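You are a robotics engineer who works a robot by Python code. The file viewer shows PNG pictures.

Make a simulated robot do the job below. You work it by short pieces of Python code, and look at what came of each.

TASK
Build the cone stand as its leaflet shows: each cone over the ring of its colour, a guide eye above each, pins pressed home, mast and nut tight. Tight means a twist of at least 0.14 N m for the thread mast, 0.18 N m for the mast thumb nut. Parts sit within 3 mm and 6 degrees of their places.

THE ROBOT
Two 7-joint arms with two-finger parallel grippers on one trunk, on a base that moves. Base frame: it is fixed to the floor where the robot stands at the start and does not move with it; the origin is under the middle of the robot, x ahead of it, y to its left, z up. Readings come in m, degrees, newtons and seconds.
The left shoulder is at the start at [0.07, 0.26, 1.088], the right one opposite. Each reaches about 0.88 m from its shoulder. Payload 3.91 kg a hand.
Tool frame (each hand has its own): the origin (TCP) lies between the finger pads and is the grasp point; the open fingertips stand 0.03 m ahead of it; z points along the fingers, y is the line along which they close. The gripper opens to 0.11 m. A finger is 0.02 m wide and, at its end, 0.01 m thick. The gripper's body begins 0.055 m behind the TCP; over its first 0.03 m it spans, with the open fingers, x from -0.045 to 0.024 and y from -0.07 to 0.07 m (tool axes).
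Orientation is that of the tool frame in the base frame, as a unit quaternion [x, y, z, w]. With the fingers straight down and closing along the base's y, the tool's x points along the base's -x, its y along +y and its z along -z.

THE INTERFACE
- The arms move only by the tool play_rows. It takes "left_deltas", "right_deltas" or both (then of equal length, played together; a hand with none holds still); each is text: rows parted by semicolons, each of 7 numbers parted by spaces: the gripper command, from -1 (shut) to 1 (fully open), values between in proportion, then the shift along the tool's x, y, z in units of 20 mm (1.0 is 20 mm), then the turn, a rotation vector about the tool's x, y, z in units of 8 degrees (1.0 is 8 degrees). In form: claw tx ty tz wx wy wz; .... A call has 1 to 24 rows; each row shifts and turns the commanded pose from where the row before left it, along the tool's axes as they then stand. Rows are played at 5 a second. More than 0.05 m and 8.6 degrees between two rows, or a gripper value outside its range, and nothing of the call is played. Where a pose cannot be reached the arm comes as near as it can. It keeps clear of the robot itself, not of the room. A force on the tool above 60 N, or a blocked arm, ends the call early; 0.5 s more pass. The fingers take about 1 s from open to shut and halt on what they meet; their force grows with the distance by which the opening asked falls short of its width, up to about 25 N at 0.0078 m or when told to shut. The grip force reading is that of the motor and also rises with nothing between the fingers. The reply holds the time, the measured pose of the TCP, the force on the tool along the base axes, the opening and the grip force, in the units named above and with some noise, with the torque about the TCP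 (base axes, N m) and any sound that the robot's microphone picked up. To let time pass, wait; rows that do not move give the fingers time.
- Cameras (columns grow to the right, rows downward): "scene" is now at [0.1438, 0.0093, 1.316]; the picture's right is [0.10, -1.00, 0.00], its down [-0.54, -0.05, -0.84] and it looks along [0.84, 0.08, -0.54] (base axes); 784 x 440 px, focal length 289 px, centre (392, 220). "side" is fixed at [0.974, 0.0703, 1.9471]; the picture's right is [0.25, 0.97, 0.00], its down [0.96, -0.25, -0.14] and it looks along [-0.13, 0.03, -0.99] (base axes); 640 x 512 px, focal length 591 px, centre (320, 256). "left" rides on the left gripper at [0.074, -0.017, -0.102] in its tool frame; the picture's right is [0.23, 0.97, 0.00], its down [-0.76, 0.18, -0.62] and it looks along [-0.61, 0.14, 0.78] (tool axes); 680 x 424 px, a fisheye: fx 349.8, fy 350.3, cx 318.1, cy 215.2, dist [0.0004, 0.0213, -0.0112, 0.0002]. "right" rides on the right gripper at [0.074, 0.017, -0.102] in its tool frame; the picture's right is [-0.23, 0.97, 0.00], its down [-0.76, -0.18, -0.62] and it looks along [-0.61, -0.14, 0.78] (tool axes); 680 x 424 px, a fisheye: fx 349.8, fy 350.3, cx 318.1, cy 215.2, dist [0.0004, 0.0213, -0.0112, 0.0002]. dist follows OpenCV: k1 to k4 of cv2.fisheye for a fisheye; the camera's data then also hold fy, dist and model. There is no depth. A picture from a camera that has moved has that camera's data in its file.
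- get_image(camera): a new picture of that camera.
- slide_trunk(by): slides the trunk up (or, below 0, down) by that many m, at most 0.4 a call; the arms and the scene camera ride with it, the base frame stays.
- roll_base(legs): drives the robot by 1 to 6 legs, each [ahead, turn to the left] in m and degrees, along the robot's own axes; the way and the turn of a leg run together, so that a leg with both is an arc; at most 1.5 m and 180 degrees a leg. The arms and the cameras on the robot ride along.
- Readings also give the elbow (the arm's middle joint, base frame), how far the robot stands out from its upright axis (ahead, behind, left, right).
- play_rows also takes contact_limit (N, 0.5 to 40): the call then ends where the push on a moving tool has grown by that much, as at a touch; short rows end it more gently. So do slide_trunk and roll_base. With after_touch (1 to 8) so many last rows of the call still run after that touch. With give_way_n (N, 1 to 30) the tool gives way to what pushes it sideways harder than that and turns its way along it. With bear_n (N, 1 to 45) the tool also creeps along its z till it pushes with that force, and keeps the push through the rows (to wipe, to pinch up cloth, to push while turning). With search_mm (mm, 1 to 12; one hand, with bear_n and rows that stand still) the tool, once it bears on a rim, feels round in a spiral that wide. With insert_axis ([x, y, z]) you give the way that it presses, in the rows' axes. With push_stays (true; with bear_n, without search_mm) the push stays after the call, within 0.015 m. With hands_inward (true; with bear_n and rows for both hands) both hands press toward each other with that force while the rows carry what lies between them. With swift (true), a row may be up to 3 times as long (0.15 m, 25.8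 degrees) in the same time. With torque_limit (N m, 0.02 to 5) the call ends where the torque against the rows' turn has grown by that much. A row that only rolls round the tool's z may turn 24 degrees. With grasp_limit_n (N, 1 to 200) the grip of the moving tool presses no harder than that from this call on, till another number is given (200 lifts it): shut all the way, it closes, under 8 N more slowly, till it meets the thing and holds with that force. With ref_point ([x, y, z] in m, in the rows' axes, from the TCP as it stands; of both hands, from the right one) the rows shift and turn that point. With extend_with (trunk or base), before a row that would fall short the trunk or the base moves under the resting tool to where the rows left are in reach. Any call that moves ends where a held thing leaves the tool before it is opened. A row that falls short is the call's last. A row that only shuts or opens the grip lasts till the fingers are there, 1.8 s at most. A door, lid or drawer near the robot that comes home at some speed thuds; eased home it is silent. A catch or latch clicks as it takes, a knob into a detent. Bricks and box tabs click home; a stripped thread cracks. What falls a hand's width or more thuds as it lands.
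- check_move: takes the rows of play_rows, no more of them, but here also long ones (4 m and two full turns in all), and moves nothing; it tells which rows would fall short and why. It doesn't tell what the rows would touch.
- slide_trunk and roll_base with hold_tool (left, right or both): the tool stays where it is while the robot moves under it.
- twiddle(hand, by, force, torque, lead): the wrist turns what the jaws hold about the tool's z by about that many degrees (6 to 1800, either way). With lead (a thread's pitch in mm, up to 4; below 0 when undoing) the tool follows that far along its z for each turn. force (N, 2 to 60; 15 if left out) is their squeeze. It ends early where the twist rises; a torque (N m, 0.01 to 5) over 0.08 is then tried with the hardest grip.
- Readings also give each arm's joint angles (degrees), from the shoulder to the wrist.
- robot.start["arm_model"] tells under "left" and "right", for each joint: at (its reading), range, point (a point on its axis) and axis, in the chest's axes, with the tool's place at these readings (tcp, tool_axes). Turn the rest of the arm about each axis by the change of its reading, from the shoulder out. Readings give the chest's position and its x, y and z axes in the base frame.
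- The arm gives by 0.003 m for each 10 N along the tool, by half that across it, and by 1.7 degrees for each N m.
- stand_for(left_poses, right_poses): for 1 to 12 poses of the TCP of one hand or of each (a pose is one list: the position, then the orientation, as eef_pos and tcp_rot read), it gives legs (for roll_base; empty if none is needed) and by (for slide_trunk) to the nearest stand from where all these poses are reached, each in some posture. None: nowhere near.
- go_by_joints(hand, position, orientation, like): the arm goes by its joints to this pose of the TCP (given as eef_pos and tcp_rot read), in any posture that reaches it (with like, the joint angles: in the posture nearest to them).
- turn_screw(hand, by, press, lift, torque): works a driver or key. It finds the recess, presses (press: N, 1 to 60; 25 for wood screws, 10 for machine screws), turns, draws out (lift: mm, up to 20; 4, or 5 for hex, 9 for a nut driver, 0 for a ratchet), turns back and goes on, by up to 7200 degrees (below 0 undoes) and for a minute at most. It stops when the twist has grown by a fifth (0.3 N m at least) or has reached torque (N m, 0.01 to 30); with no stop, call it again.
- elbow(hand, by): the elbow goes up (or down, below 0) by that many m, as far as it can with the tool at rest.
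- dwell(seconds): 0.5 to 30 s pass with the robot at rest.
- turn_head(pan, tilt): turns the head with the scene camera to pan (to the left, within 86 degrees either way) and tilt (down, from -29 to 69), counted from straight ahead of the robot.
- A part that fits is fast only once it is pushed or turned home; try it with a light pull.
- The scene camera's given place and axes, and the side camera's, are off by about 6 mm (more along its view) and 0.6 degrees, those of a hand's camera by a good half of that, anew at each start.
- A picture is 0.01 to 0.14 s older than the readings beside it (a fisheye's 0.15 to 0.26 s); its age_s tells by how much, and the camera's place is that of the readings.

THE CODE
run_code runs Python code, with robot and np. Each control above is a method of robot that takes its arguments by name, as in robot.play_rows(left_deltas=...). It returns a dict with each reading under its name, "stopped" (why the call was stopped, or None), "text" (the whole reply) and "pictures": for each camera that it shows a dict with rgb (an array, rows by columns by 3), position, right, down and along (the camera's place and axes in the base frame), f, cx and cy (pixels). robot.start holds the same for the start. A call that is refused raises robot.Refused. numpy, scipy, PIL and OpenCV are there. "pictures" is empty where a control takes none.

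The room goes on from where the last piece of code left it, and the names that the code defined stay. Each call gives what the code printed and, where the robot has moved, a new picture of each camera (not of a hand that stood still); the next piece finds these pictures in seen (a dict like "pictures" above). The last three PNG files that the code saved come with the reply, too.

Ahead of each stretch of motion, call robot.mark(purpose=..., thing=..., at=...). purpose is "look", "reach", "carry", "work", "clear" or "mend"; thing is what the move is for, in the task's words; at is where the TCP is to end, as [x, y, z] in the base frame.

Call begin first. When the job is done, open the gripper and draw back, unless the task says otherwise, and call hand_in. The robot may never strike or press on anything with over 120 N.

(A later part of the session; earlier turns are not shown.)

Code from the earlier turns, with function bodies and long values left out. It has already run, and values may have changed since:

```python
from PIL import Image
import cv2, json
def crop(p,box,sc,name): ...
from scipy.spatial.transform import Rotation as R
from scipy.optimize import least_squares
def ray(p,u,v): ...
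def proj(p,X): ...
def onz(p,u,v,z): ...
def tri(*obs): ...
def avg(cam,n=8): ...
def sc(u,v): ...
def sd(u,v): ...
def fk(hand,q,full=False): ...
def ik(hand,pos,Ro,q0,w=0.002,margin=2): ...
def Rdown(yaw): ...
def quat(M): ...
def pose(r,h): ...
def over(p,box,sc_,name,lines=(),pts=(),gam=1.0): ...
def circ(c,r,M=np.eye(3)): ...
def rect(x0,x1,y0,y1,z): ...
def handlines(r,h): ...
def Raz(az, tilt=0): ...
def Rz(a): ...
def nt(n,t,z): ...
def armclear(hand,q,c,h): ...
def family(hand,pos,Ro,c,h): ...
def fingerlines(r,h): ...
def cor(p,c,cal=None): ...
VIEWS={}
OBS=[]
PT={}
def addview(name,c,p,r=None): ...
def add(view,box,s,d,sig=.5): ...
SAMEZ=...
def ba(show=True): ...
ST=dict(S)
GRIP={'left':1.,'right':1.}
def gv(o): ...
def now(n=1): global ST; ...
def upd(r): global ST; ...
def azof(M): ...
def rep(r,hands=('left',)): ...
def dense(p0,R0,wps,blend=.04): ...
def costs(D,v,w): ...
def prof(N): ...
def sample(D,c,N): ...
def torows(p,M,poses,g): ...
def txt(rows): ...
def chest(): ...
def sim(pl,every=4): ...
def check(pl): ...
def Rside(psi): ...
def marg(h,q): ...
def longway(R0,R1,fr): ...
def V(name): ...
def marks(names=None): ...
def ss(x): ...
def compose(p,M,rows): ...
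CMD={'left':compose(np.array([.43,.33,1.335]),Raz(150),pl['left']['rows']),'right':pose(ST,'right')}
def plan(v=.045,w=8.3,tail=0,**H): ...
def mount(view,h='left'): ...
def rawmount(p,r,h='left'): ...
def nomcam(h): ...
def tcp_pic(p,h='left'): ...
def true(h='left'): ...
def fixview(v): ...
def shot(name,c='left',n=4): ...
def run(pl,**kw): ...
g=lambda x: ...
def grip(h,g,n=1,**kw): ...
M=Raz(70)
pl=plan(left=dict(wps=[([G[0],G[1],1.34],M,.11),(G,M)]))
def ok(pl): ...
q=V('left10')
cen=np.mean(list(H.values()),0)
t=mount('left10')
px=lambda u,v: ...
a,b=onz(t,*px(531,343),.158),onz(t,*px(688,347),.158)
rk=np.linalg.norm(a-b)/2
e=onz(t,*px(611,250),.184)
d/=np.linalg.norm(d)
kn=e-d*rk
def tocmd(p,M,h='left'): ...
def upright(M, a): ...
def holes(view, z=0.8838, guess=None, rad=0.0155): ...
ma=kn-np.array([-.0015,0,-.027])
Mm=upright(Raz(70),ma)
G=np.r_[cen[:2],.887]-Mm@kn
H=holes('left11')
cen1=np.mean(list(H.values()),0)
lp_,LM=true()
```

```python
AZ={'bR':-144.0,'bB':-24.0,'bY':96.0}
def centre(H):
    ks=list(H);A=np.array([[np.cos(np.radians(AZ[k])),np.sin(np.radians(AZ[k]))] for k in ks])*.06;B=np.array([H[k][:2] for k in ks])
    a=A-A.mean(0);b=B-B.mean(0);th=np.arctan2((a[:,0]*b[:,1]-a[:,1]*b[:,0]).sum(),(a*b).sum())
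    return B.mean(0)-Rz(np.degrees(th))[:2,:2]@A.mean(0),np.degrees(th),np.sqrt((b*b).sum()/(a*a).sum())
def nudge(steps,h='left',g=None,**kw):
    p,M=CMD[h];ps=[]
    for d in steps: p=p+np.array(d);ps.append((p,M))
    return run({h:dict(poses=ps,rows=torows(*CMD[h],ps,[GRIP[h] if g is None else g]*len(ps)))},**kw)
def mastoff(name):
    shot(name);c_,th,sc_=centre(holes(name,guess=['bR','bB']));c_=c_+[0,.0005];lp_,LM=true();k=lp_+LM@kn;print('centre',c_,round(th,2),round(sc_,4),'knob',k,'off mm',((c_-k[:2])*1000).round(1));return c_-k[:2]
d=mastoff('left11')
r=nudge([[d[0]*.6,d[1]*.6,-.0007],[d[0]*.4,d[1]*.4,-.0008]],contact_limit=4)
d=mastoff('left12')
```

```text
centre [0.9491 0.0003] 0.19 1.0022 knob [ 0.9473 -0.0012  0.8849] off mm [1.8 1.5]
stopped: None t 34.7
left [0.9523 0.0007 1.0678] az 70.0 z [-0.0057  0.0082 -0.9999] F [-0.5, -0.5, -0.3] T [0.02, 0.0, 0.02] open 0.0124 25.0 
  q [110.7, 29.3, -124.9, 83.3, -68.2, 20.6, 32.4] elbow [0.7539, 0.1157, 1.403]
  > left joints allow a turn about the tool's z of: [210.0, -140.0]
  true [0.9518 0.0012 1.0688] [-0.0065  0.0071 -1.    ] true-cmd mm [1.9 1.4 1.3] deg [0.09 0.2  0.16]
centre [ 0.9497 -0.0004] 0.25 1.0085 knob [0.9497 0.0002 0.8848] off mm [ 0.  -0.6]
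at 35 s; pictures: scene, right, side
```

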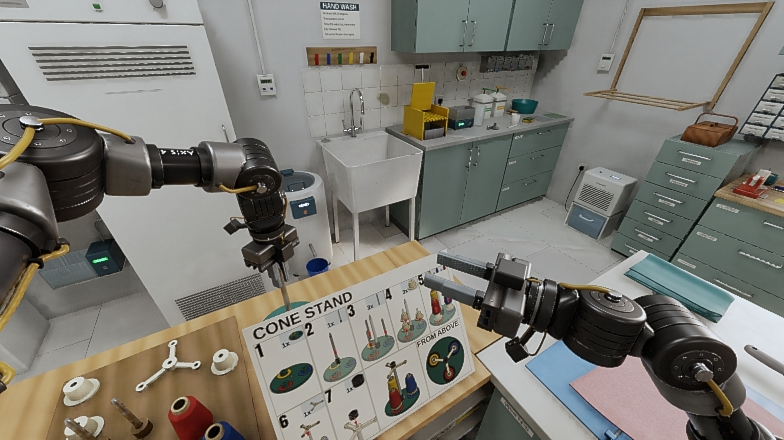

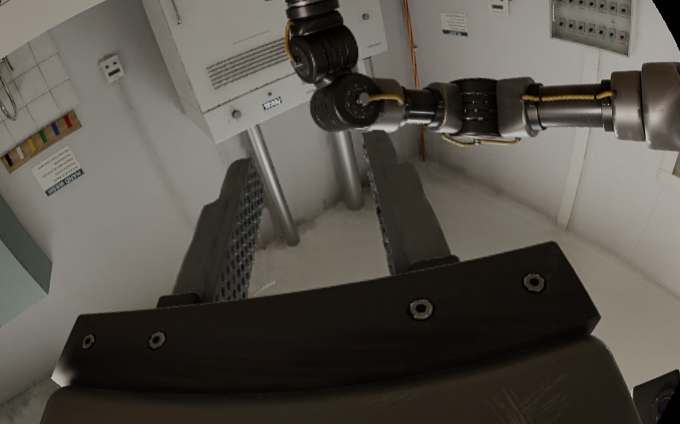

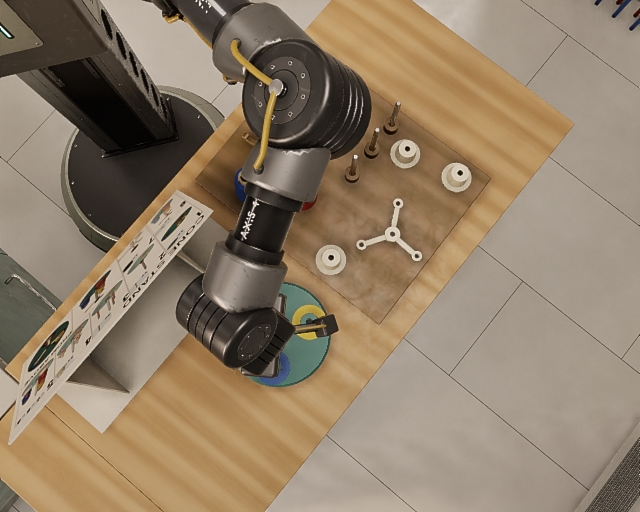

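```python
r=nudge([[0,0,-.002]]*8,contact_limit=4)
d=mastoff('left13')
```

```text
stopped: stopped in row 6 (left hand): the force on the tool changed by as much as was asked; the commanded pose now lies on the row's line, as far along as the tool got t 36.4
left [0.9505 0.0009 1.0595] az 70.0 z [-0.0023  0.0033 -1.    ] F [-1.8, 0.2, -2.2] T [0.02, -0.08, 0.02] open 0.0124 25.2 
  q [109.8, 29.7, -124.7, 83.8, -67.6, 19.5, 32.8] elbow [0.7562, 0.1186, 1.3985]
  > left joints allow a turn about the tool's z of: [210.0, -140.0]
  > stopped in row 6 (left hand): the force on the tool changed by as much as was asked; the commanded pose now lies on the row's line, as far along as the tool got
  true [0.95   0.0021 1.0601] [-0.0024  0.0043 -1.    ] true-cmd mm [0.1 2.3 8.6] deg [-0.08 -0.04  0.08]
centre [ 0.9491 -0.0009] 0.07 1.0112 knob [0.9487 0.0006 0.8761] off mm [ 0.4 -1.5]
at 36 s; pictures: scene, left, side
```

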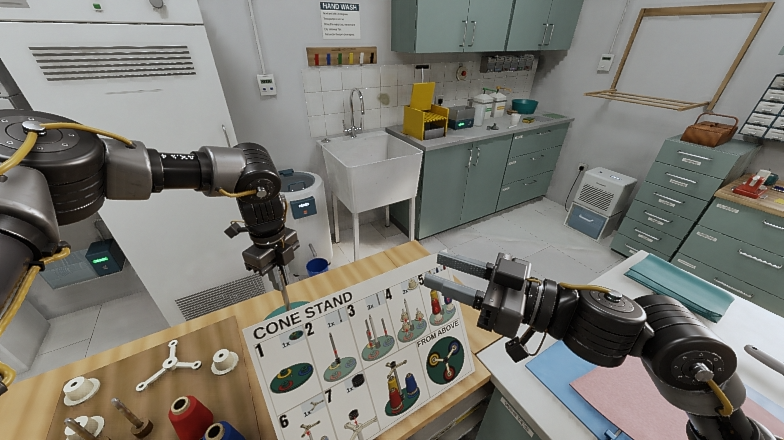

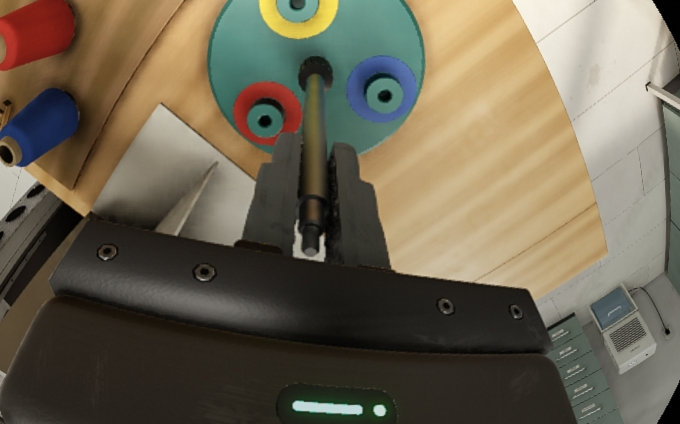

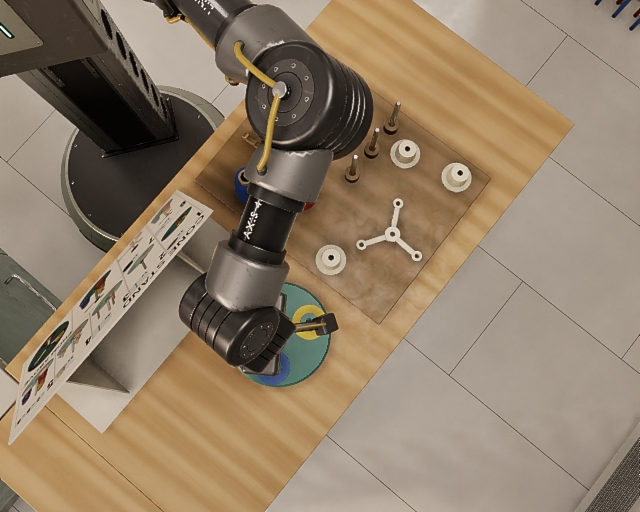

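```python
robot.mark(purpose='work',thing='thread mast',at=[.95,0,1.053])
def roll(degs,g=None,h='left',**kw):
    rows=[[GRIP[h] if g is None else g,0,0,0,0,0,d/8] for d in degs]
    r=robot.play_rows(**{h+'_deltas':txt(rows)},**kw);rep(r,(h,));GRIP[h]=rows[-1][0]
    CMD[h]=pose(ST,h) if (kw or r['stopped']) else compose(*CMD[h],rows)
    return r
r=roll([10,18,22,22,22,22,22,22,12,8],bear_n=4,torque_limit=.12,ref_point=[-.0017,0,0])
shot('left14');lp_,LM=true();print(lp_,lp_+LM@kn)
over(V('left14'),(180,0,450,270),4,'a.png',[(circ(lp_+LM@kn,rk,LM),(255,0,0))],marks(['bR','bB','bY'])+[(lp_+LM@[-.0015,.0003,-.027],(255,0,0))],gam=.8)
```

```text
stopped: None t 38.8
left [ 0.9511 -0.0014  1.0594] az -110.0 z [ 0.0016  0.0011 -1.    ] F [-0.6, 5.3, 4.6] T [0.21, 0.09, 0.04] open 0.0124 25.4 
  q [119.1, 22.3, -147.9, 88.2, -44.8, 28.0, -136.4] elbow [0.7511, 0.0825, 1.4469]
  > left joints allow a turn about the tool's z of: [30.0, -320.0]
[ 0.9497 -0.0012  1.0607] [0.9505 0.0016 0.8767]
at 39 s; pictures: scene, left, side, a.png
```

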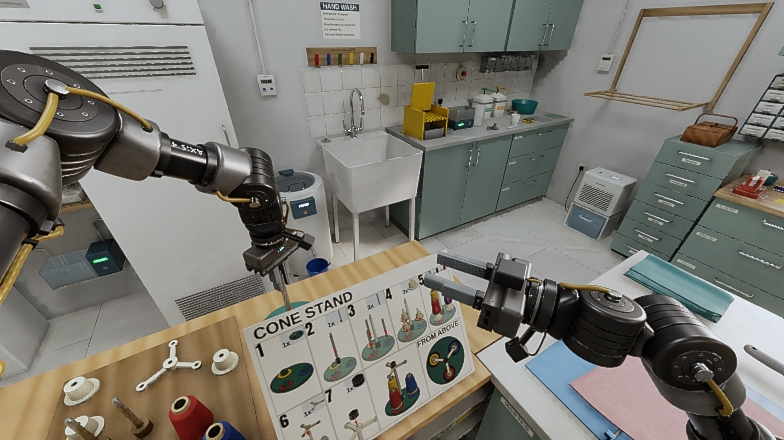

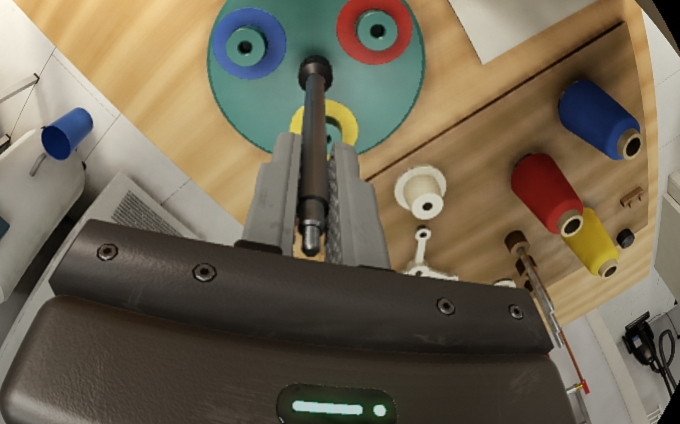

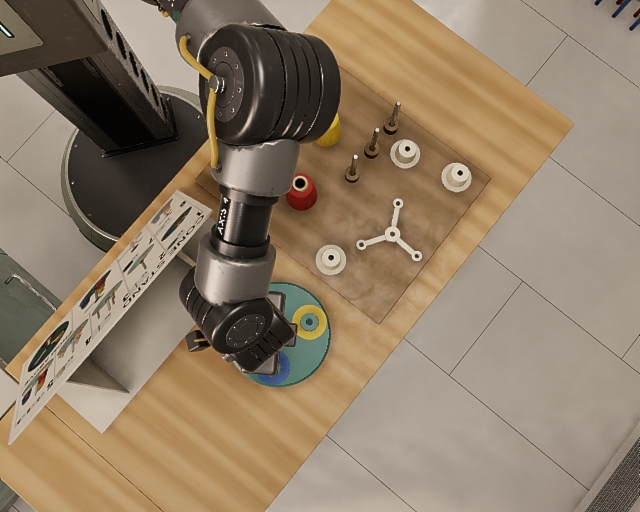

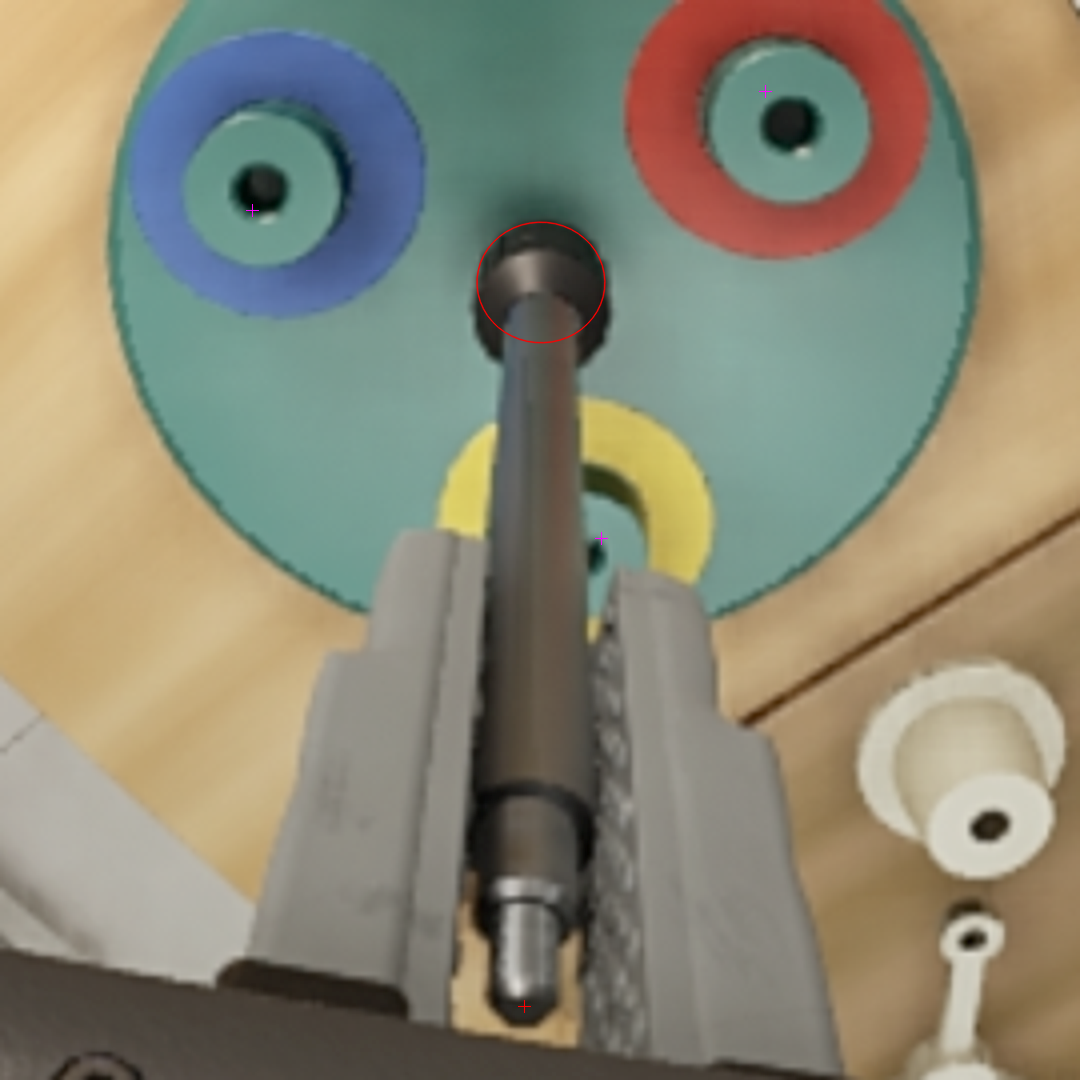

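```python
r=grip('left',gv(.022),2)
shot('left15');lp_,LM=true();print(lp_,LM[:,2],lp_+LM@kn)
for k,(u,v) in dict(bR=(790,124),bB=(260,189)).items(): PT[k]=onz(V('left15'),180+u/4,v/4,.8838)
OBS[:]=[o for o in OBS if o[1] not in ('bR','bB','bY','stud')]+[(o[0],o[1]+'0')+o[2:] for o in OBS if o[1] in ('bR','bB','bY','stud')]
SAMEZ[3]=['bR0','bB0','bY0']
H=holes('left15',guess=['bR','bB']);c_,th,s_=centre(H);print(H,c_,th,s_)
def setbase(c_,th):
    global BC,BTH
    BC,BTH=np.array(c_),th
    for k in AZ: PT[k]=np.r_[c_+.06*np.array([np.cos(np.radians(AZ[k]+th)),np.sin(np.radians(AZ[k]+th))]),.8838]
setbase(c_,th)
over(V('left15'),(180,0,450,270),4,'a.png',[(circ(np.r_[c_,.876],rk),(255,0,0)),(circ(np.r_[c_,1.0675],.006),(255,0,0)),(circ(np.r_[c_,1.0875],.002),(255,0,0))],marks(['bR','bB','bY'])+[(lp_+LM@[0,0,-.027],(0,255,0))],gam=.8)
```

```text
stopped: None t 40.0
left [ 0.9516 -0.0017  1.0593] az -110.0 z [ 0.0016  0.0011 -1.    ] F [-0.2, 0.1, -1.5] T [0.0, 0.0, 0.0] open 0.0222 0.1 
  q [119.1, 22.4, -147.8, 88.2, -44.9, 28.0, -136.6] elbow [0.7495, 0.084, 1.4469]
  > left_mean force: [-0.14, 0.37, -0.04]
  > right_mean force: [0.22, 0.12, -0.22]
  > left joints allow a turn about the tool's z of: [30.0, -320.0]
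[ 0.9502 -0.0014  1.0606] [-0.0002  0.0021 -1.    ] [0.9511 0.0012 0.8766]
{'bR': array([ 0.9011, -0.0331,  0.8838]), 'bB': array([ 1.006 , -0.0221,  0.8838])} [0.9504 0.0022] -0.0405022093326247 1.0149064475331002
at 40 s; pictures: scene, left, side, a.png
```

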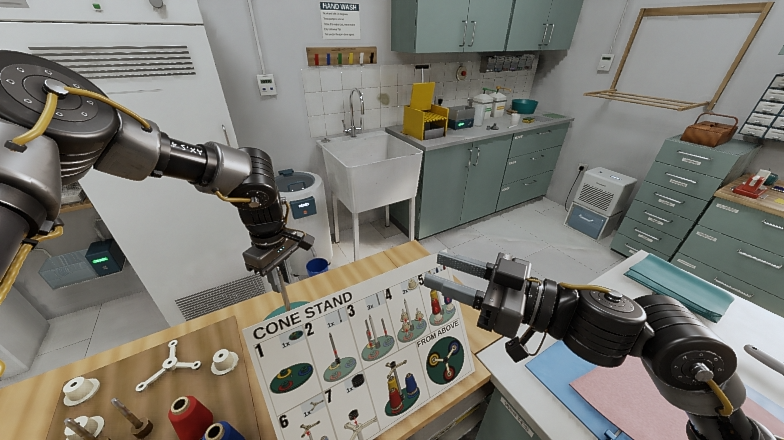

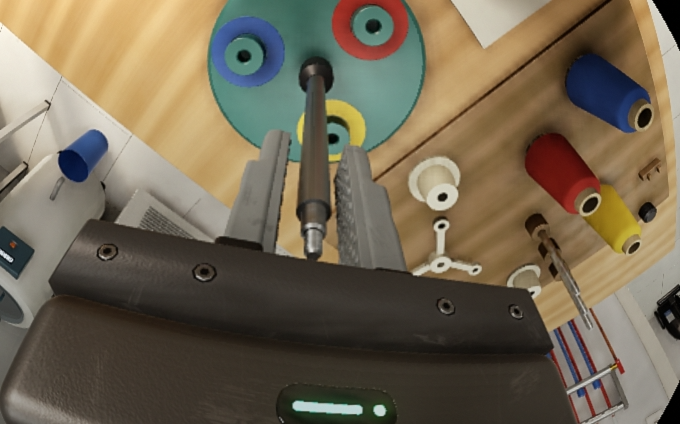

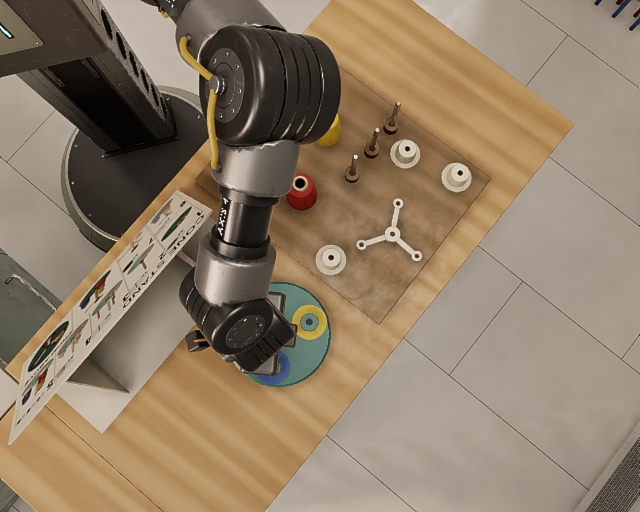

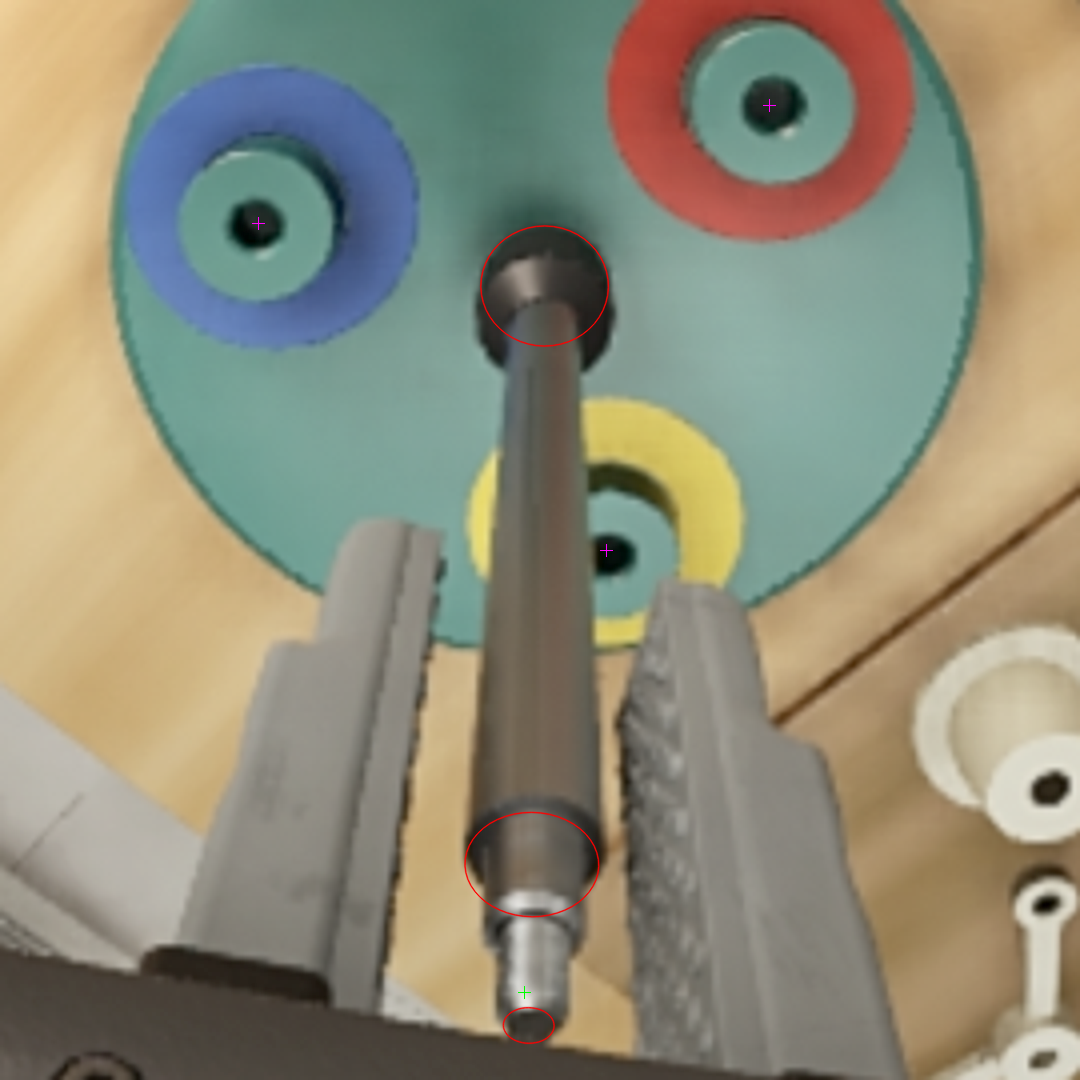

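```python
def samp(q,X,im=None):
    uv=(proj(q,X)-.5).astype(np.float32);im=q['rgb'].astype(np.float32) if im is None else im
    return cv2.remap(im,uv[...,0],uv[...,1],cv2.INTER_LINEAR,borderMode=cv2.BORDER_CONSTANT,borderValue=0)
def ringedges(q,k,c_,z=.869,r0=.0312,w=.006):
    a=np.linspace(0,2*np.pi,72,endpoint=False);rr=np.linspace(r0-w,r0+w,49)
    X=np.stack([c_[0]+np.outer(np.cos(a),rr),c_[1]+np.outer(np.sin(a),rr),np.full((72,49),z)],-1);I=samp(q,X);out=[]
    for i in range(72):
        ci,co=I[i,2:8].mean(0),I[i,-13:-8].mean(0);n=lambda c:c/(c.sum()+1e-6);a_,b_=n(ci),n(co)
        okin={'bR':a_[0]>.5,'bB':a_[2]>.42 and a_[2]>a_[1]*1.2,'bY':a_[2]<.2 and a_[1]>.36}[k];okout=b_[1]>.36 and b_[0]<.28 and b_[2]>.3 and co.sum()>120
        if not(okin and okout): continue
        Y=(I[i]-co)@(ci-co)/((ci-co)@(ci-co));j=np.where((Y[:-1]>=.5)&(Y[1:]<.5))[0]
        if len(j): j=j[0];f=(Y[j]-.5)/(Y[j]-Y[j+1]);out.append(X[i,j]+(X[i,j+1]-X[i,j])*f)
    return np.array(out).reshape(-1,3)
def fitbase(view,free_z=True,show=True):
    q=V(view);x=np.r_[BC,BTH,.869,.0312]
    for it in range(3):
        cc=lambda x,k:x[:2]+.06*np.array([np.cos(np.radians(AZ[k]+x[2])),np.sin(np.radians(AZ[k]+x[2]))])
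        E={k:ringedges(q,k,cc(x,k),x[3]) for k in AZ};o=q['position']
        def f(x):
            res=[(np.linalg.norm((o+(E[k]-o)*((x[3]-o[2])/(E[k][:,2:]-o[2])))[:,:2]-cc(x,k),axis=1)-x[4])*1000 for k in AZ if len(E[k])]
            return np.concatenate(res+[[(x[3]-.869)*(100 if free_z else 1e5),(x[4]-.0312)*2000,(x[2]-BTH)*.1]])
        s=least_squares(f,x,loss='soft_l1',f_scale=.3,x_scale=[.001,.001,1,.001,.001]);x=s.x
    if show: print(view,'centre',x[:2],'th %.2f z %.4f r %.4f'%tuple(x[2:]),{k:len(E[k]) for k in E},'rms %.2f'%np.sqrt(np.mean(s.fun**2)))
    return x
shot('side15','side',8)
for v in ('side0','side9','side15'): fitbase(v,False)
for v in ('left8','left10','left11','left12','left13','left15'):
    x=fitbase(v);tp,M=pose(VIEWS[v][2],'left');print('   tcp rel. base mm',((tp-np.r_[x[:2],x[3]])*1000).round(1),M[:,2])
Image.fromarray(np.hstack([over(V(v),(220,275,340,395),5,None,[(circ([.9503,0,.869],.094),(255,0,255))]) for v in ('side9','side15')])).save('a.png')
```

```text
side0 centre [ 0.9511 -0.0002] th -0.04 z 0.8690 r 0.0314 {'bR': 0, 'bB': 21, 'bY': 0} rms 0.46
side9 centre [ 0.951  -0.0003] th -0.04 z 0.8690 r 0.0314 {'bR': 0, 'bB': 22, 'bY': 0} rms 0.47
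side15 centre [ 0.9516 -0.0005] th -0.04 z 0.8690 r 0.0313 {'bR': 0, 'bB': 15, 'bY': 0} rms 0.44
left8 centre [ 0.9466 -0.0003] th -0.07 z 0.8740 r 0.0308 {'bR': 24, 'bB': 53, 'bY': 9} rms 0.31
   tcp rel. base mm [-490.8   71.8  469.3] [ 0.0003  0.0029 -1.    ]
left10 centre [0.9506 0.0001] th 0.02 z 0.8696 r 0.0314 {'bR': 57, 'bB': 61, 'bY': 36} rms 0.21
   tcp rel. base mm [  3.4   3.6 219.8] [ 0.0047 -0.0014 -1.    ]
left11 centre [0.9491 0.0008] th 0.15 z 0.8698 r 0.0313 {'bR': 41, 'bB': 61, 'bY': 36} rms 0.26
   tcp rel. base mm [  0.3  -0.8 199.1] [-0.0068  0.0058 -1.    ]
left12 centre [0.9498 0.0005] th 0.08 z 0.8710 r 0.0314 {'bR': 42, 'bB': 62, 'bY': 37} rms 0.24
   tcp rel. base mm [  2.    0.6 197.9] [-0.0065  0.0071 -1.    ]
left13 centre [0.9492 0.0004] th 0.04 z 0.8717 r 0.0313 {'bR': 39, 'bB': 61, 'bY': 38} rms 0.20
   tcp rel. base mm [  0.8   1.7 188.4] [-0.0024  0.0043 -1.    ]
left15 centre [0.9501 0.002 ] th 0.00 z 0.8726 r 0.0314 {'bR': 31, 'bB': 64, 'bY': 10} rms 0.21
   tcp rel. base mm [  0.1  -3.5 187.9] [-0.0002  0.0021 -1.    ]
at 40 s; pictures: a.png
```

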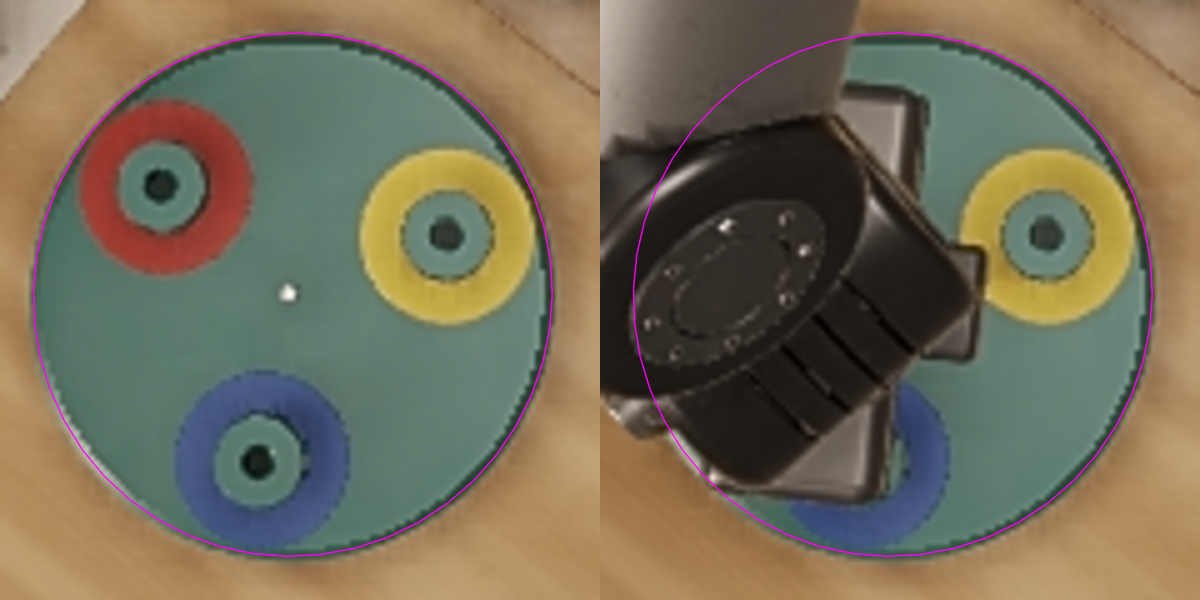

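```python
def rollshift(degs,d,g=None,h='left',**kw):
    M=CMD[h][1];gg=GRIP[h] if g is None else g
    rows=[[gg,0,0,0,0,0,a/8] for a in degs];rows[0][1:4]=(M.T@np.array(d)/.02).tolist()
    return run({h:dict(rows=[np.array(x) for x in rows])},**kw)
r=rollshift([-8,-18,-24,-24,-24,-24,-24,-18,-10,-6],[-.0005,.002,0])
shot('left16');x=fitbase('left16');lp_,LM=true();print(((lp_-np.r_[x[:2],x[3]])*1000).round(1))
over(V('left16'),(250,30,380,270),4.5,'a.png',[(circ(lp_+LM@[0,0,.184],rk,LM),(255,0,0)),(circ(lp_+LM@[0,0,-.0065],.006,LM),(255,0,0))],[(lp_+LM@[0,0,-.027],(0,255,0))],gam=.8)
```

```text
stopped: None t 42.4
left [0.9505 0.0003 1.0575] az 69.9 z [-0.0023  0.0033 -1.    ] F [0.2, 0.5, -0.6] T [0.04, 0.02, -0.02] open 0.0222 0.1 
  q [106.8, 31.0, -119.0, 82.9, -71.9, 16.7, 31.0] elbow [0.7554, 0.1226, 1.3822]
  > left joints allow a turn about the tool's z of: [210.0, -140.0]
  true [ 0.9511 -0.0007  1.0577] [-0.0021  0.0024 -1.    ] true-cmd mm [ 0.5 -1.3 -1.7] deg [ 0.07  0.22 -0.14]
left16 centre [ 0.9511 -0.001 ] th 0.49 z 0.8719 r 0.0314 {'bR': 37, 'bB': 61, 'bY': 36} rms 0.19
[ -0.    0.3 185.8]
at 42 s; pictures: scene, left, side, a.png
```

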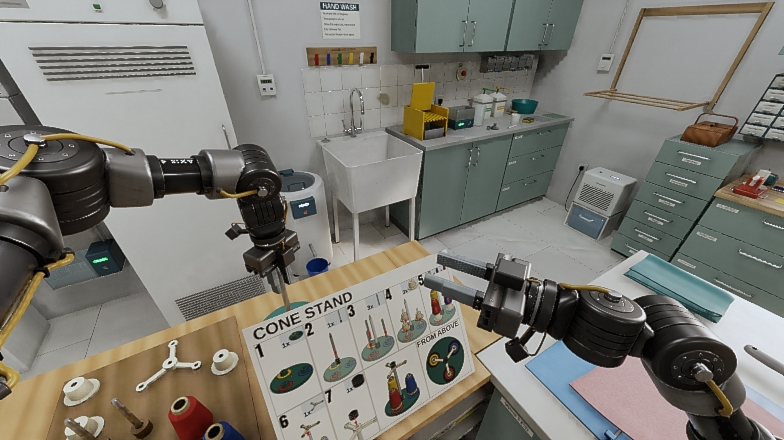

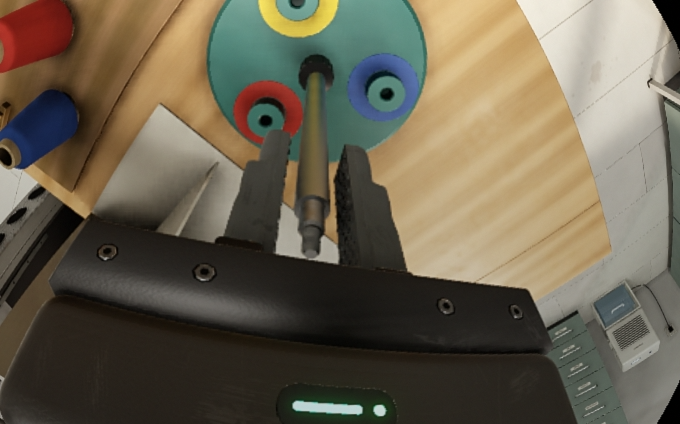

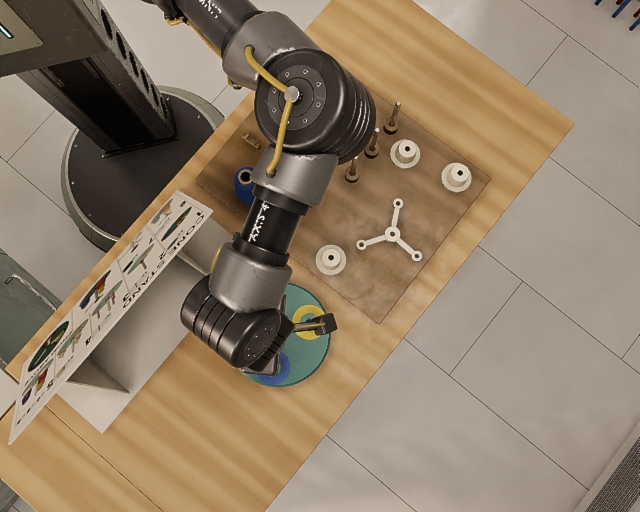

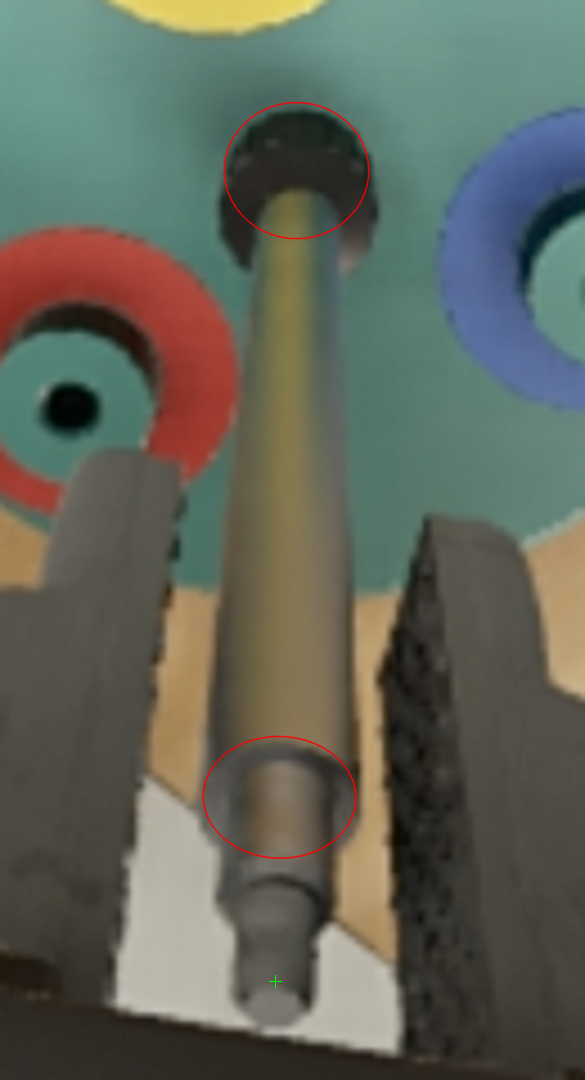

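```python
r=robot.twiddle(hand='left',by=1800,force=15,torque=.22,lead=1.0);rep(r);print(r['text'])
CMD['left']=pose(ST,'left');GRIP['left']=gv(ST['left_opening'])
shot('left17');x=fitbase('left17');lp_,LM=true();print(((lp_-np.r_[x[:2],x[3]])*1000).round(1))
over(V('left17'),(180,0,450,270),4,'a.png',[(circ(lp_+LM@[0,0,.184],rk,LM),(255,0,0)),(circ(lp_+LM@[0,0,-.0065],.006,LM),(255,0,0))],[(lp_+LM@[0,0,-.027],(0,255,0))],gam=.8)
```

```text
stopped: it turns too hard, or the strokes slip, at about 0.21 N m t 80.8
left [ 0.9498 -0.0004  1.0537] az -91.5 z [-0.0014 -0.0014 -1.    ] F [-0.6, 0.4, 0.4] T [0.03, -0.02, 0.0] open 0.0213 0.0 
  q [105.5, 31.5, -117.0, 82.5, -73.1, 15.5, -131.1] elbow [0.7561, 0.1256, 1.3746]
  > left_mean force: [-0.61, -0.36, 0.3]
  > right_mean force: [0.08, 0.27, 0.13]
  > fingers rolled: 870.0
  > strokes: 7
time_s: 80.8
left_eef_pos: [0.9498, -0.0004, 1.0537]
left_tcp_rot: [-0.698, 0.716, 0.0, -0.001]
left_wrist_force: [-0.6, 0.4, 0.4]
left_mean force: [-0.61, -0.36, 0.3]
left_torque: [0.03, -0.02, 0.0]
left_opening: 0.0213
left_grip_force: 0.0
left_joint angles: [105.5, 31.5, -117.0, 82.5, -73.1, 15.5, -131.1]
left_elbow: [0.7561, 0.1256, 1.3746]
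right_eef_pos: [0.8173, -0.3562, 1.2287]
right_tcp_rot: [-0.397, 0.585, 0.396, 0.585]
right_wrist_force: [-0.2, 0.5, -0.6]
right_mean force: [0.08, 0.27, 0.13]
right_torque: [0.02, 0.01, 0.0]
right_opening: 0.0453
right_grip_force: 0.1
right_joint angles: [38.3, 30.1, -24.2, 134.3, -48.1, -14.7, 77.6]
right_elbow: [0.6547, -0.7454, 1.0556]
trunk travel left (down, up): [-0.808, 0.132]
robot x, y, heading: [0.3538, -0.3078, -0.3]
stands out: [0.65, 0.284, 0.517, 0.516]
chest position: [0.3561, -0.3066, 1.2981]
chest axes: [[1.0, -0.0026, -0.0003], [0.0026, 1.0, 0.0], [0.0003, 0.0, 1.0]]
head pan, tilt: [5.7, 32.9]
fingers rolled: 870.0
strokes: 7
stopped: it turns too hard, or the strokes slip, at about 0.21 N m
left17 centre [0.9498 0.001 ] th 0.12 z 0.8711 r 0.0313 {'bR': 55, 'bB': 36, 'bY': 14} rms 0.19
[  0.3  -1.2 181.8]
at 81 s; pictures: scene, left, side, a.png
```

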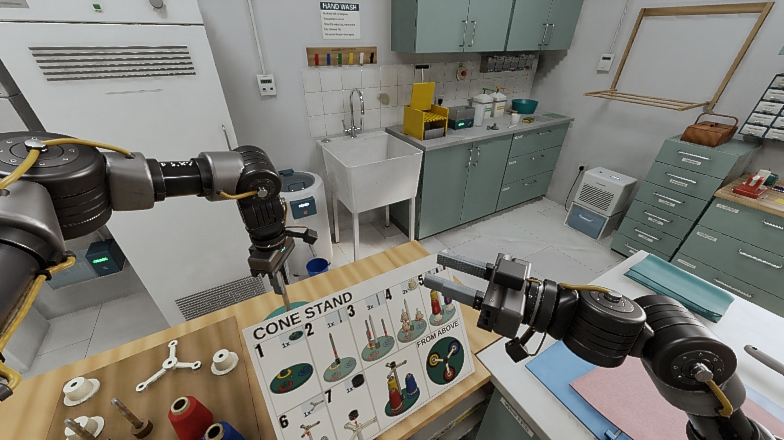

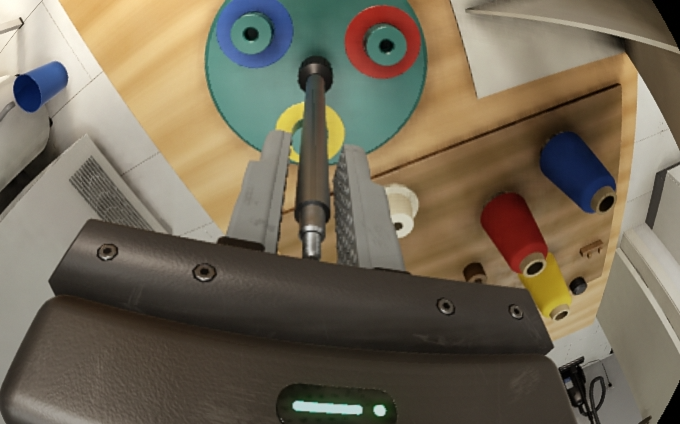

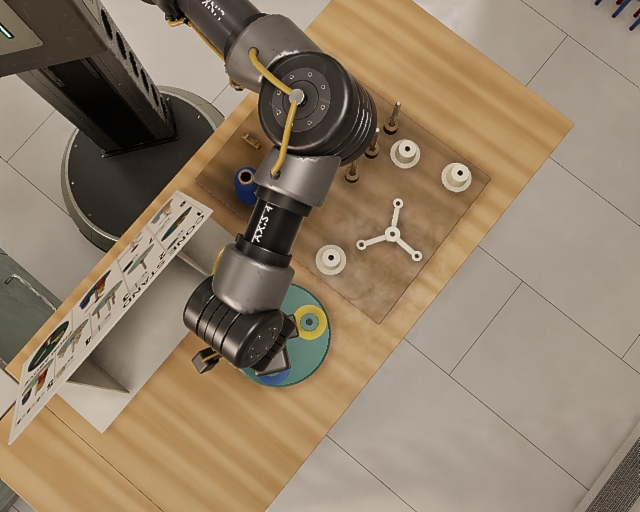

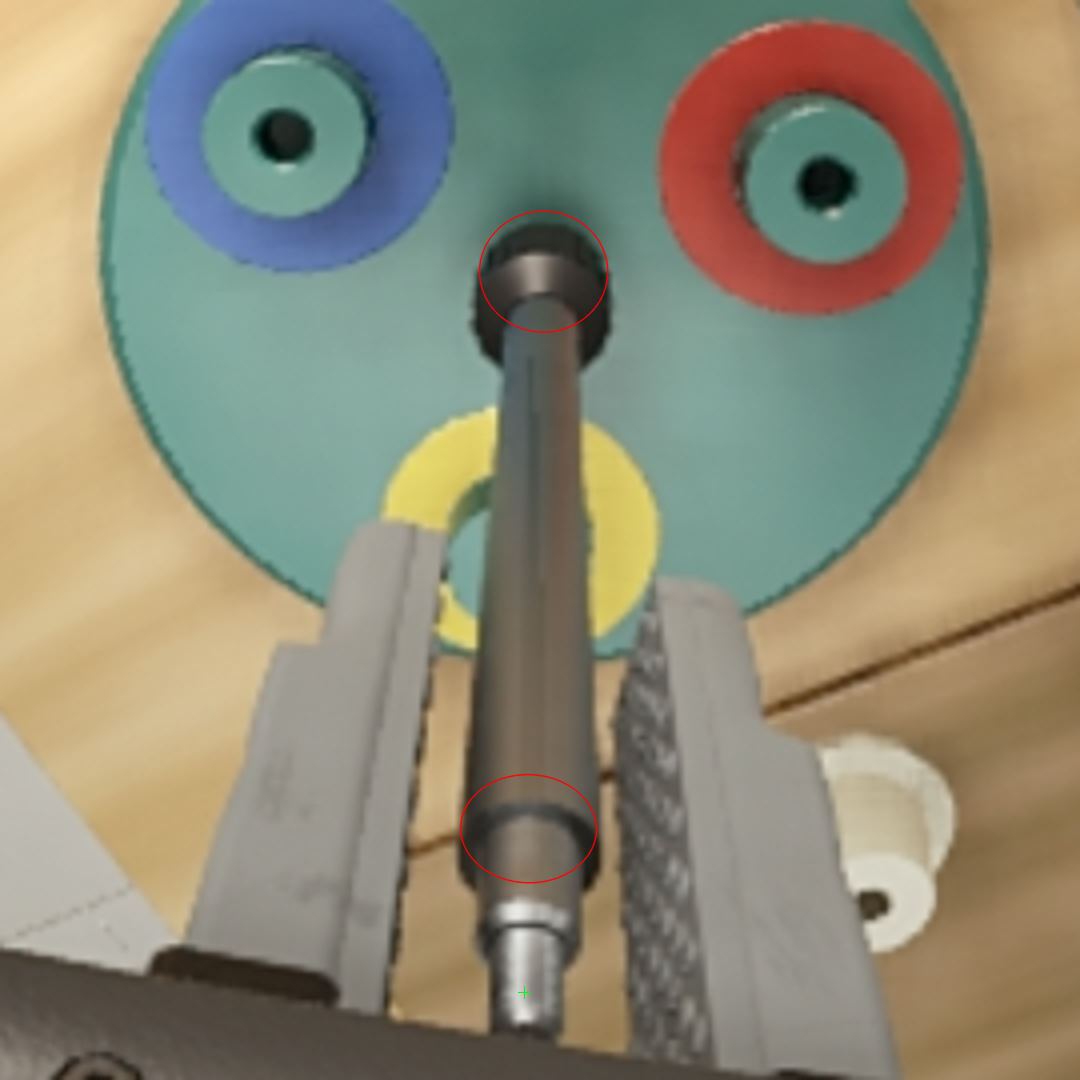

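```python
setbase([.9502,.0003],0.1)
for k in AZ: PT[k][2]=.8855
p,M=CMD['left'];P3=PT['pin3'];print(P3)
robot.mark(purpose='reach',thing='pin',at=[P3[0],P3[1],P3[2]-.02])
pl=plan(left=dict(wps=[(p+[0,0,.105],None,.035),([P3[0],P3[1],1.10],None,.06),([P3[0],P3[1],P3[2]+.048],Raz(30))],g=gv(.03)));sim(pl)
if ok(pl): r=run(pl)
def pinlines(top,c=(0,255,0)): return [(circ(top,.004),c),(circ(np.r_[top[:2],.882],.004),c),(circ(np.r_[top[:2],.882],.013),c)]
shot('left18');over(V('left18'),(220,40,420,200),5,'a.png',pinlines(P3),gam=.8)
```

```text
[0.6982 0.2038 0.9834]
left 18 rows
  0 [ 0.95  -0.     1.064] [ 106.   32. -116.   83.  -74.   16. -129.] 0.0 0.0
  4 [0.929 0.016 1.153] [ 115.   35. -113.   86.  -84.   21. -102.] 0.0 0.0
  8 [0.832 0.095 1.131] [ 121.   54. -116.  109.  -84.   16.  -66.] 0.0 0.0
  12 [0.736 0.173 1.108] [ 139.   71. -135.  123.  -84.   13.  -41.] 0.0 0.0
  16 [0.698 0.204 1.038] [ 140.   80. -147.  124.  -80.    2.  -22.] 0.0 0.0
  17 [0.698 0.204 1.031] [ 139.   80. -147.  123.  -79.    2.  -20.] 0.0 0.0
stopped: None t 84.9
left [0.7002 0.2058 1.0312] az 29.9 z [ 0.001  -0.0039 -1.    ] F [-0.6, -0.2, -0.2] T [0.02, -0.04, -0.02] open 0.0302 0.1 
  q [134.1, 81.3, -140.3, 123.1, -81.1, 1.6, -20.7] elbow [0.4979, 0.3216, 1.3333]
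  > left joints allow a turn about the tool's z of: [150.0, -190.0]
  true [0.699  0.2066 1.0315] [ 0.001  -0.0017 -1.    ] true-cmd mm [0.8 2.8 0.1] deg [-0.1  -0.06  0.11]
at 85 s; pictures: scene, left, side, a.png
```

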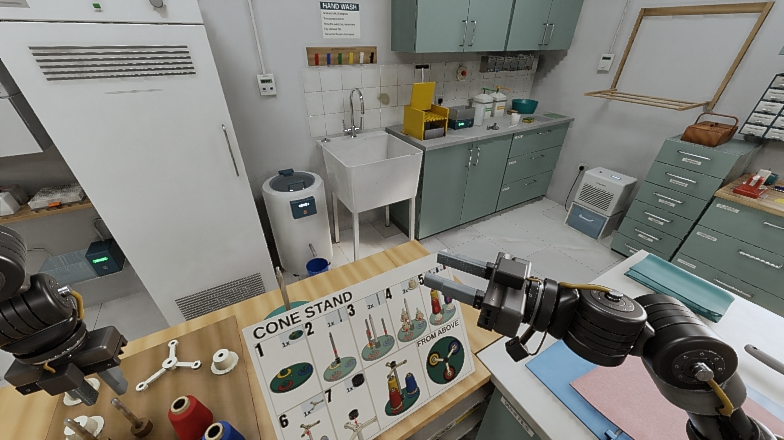

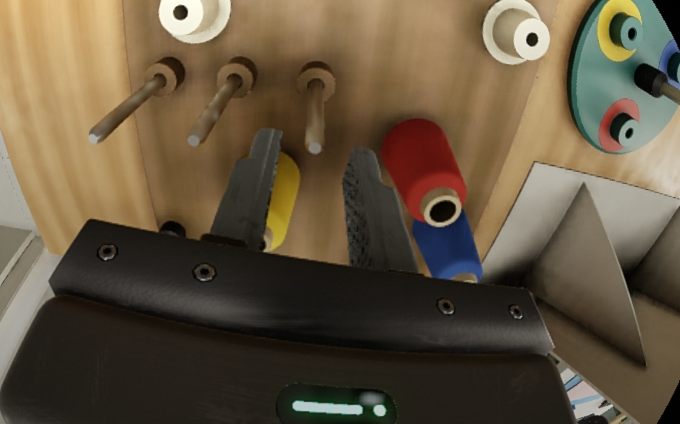

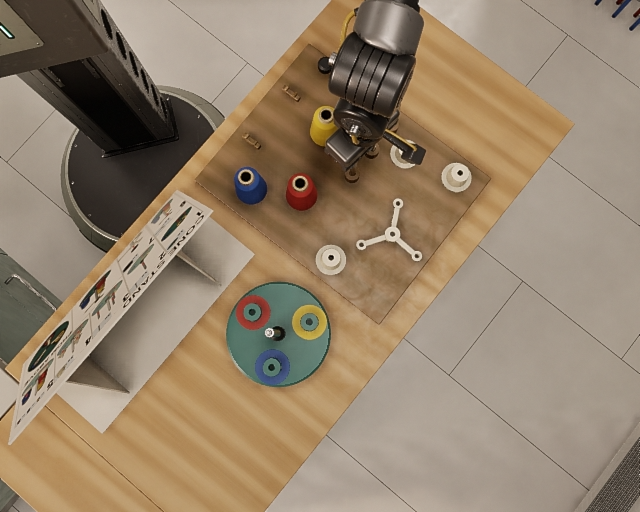

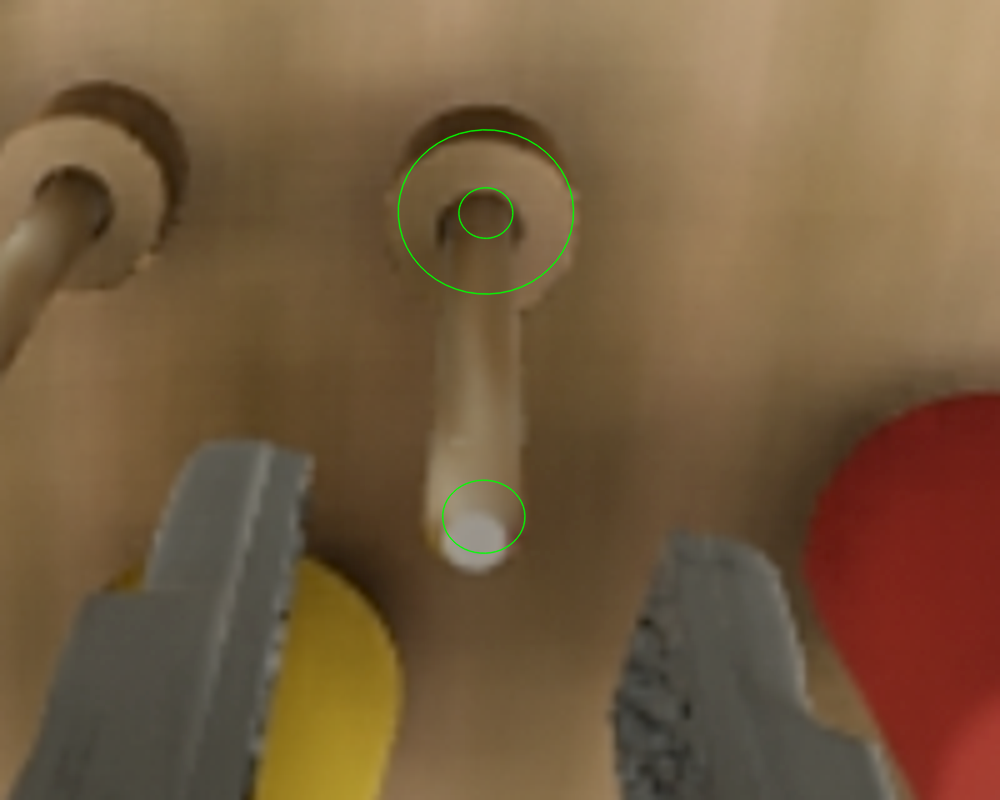

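```python
over(V('left18'),(70,0,270,160),5,'a.png',[],marks(['pin1','pin2','h2']),gam=.9)
over(V('left18'),(400,0,680,240),4,'b.png',[],marks(['h3','red','bR','bY']),gam=.8)
over(V('left18'),(620,50,680,115),14,'c.png',gam=.55)
```

```text
at 85 s; pictures: a.png, b.png, c.png
```

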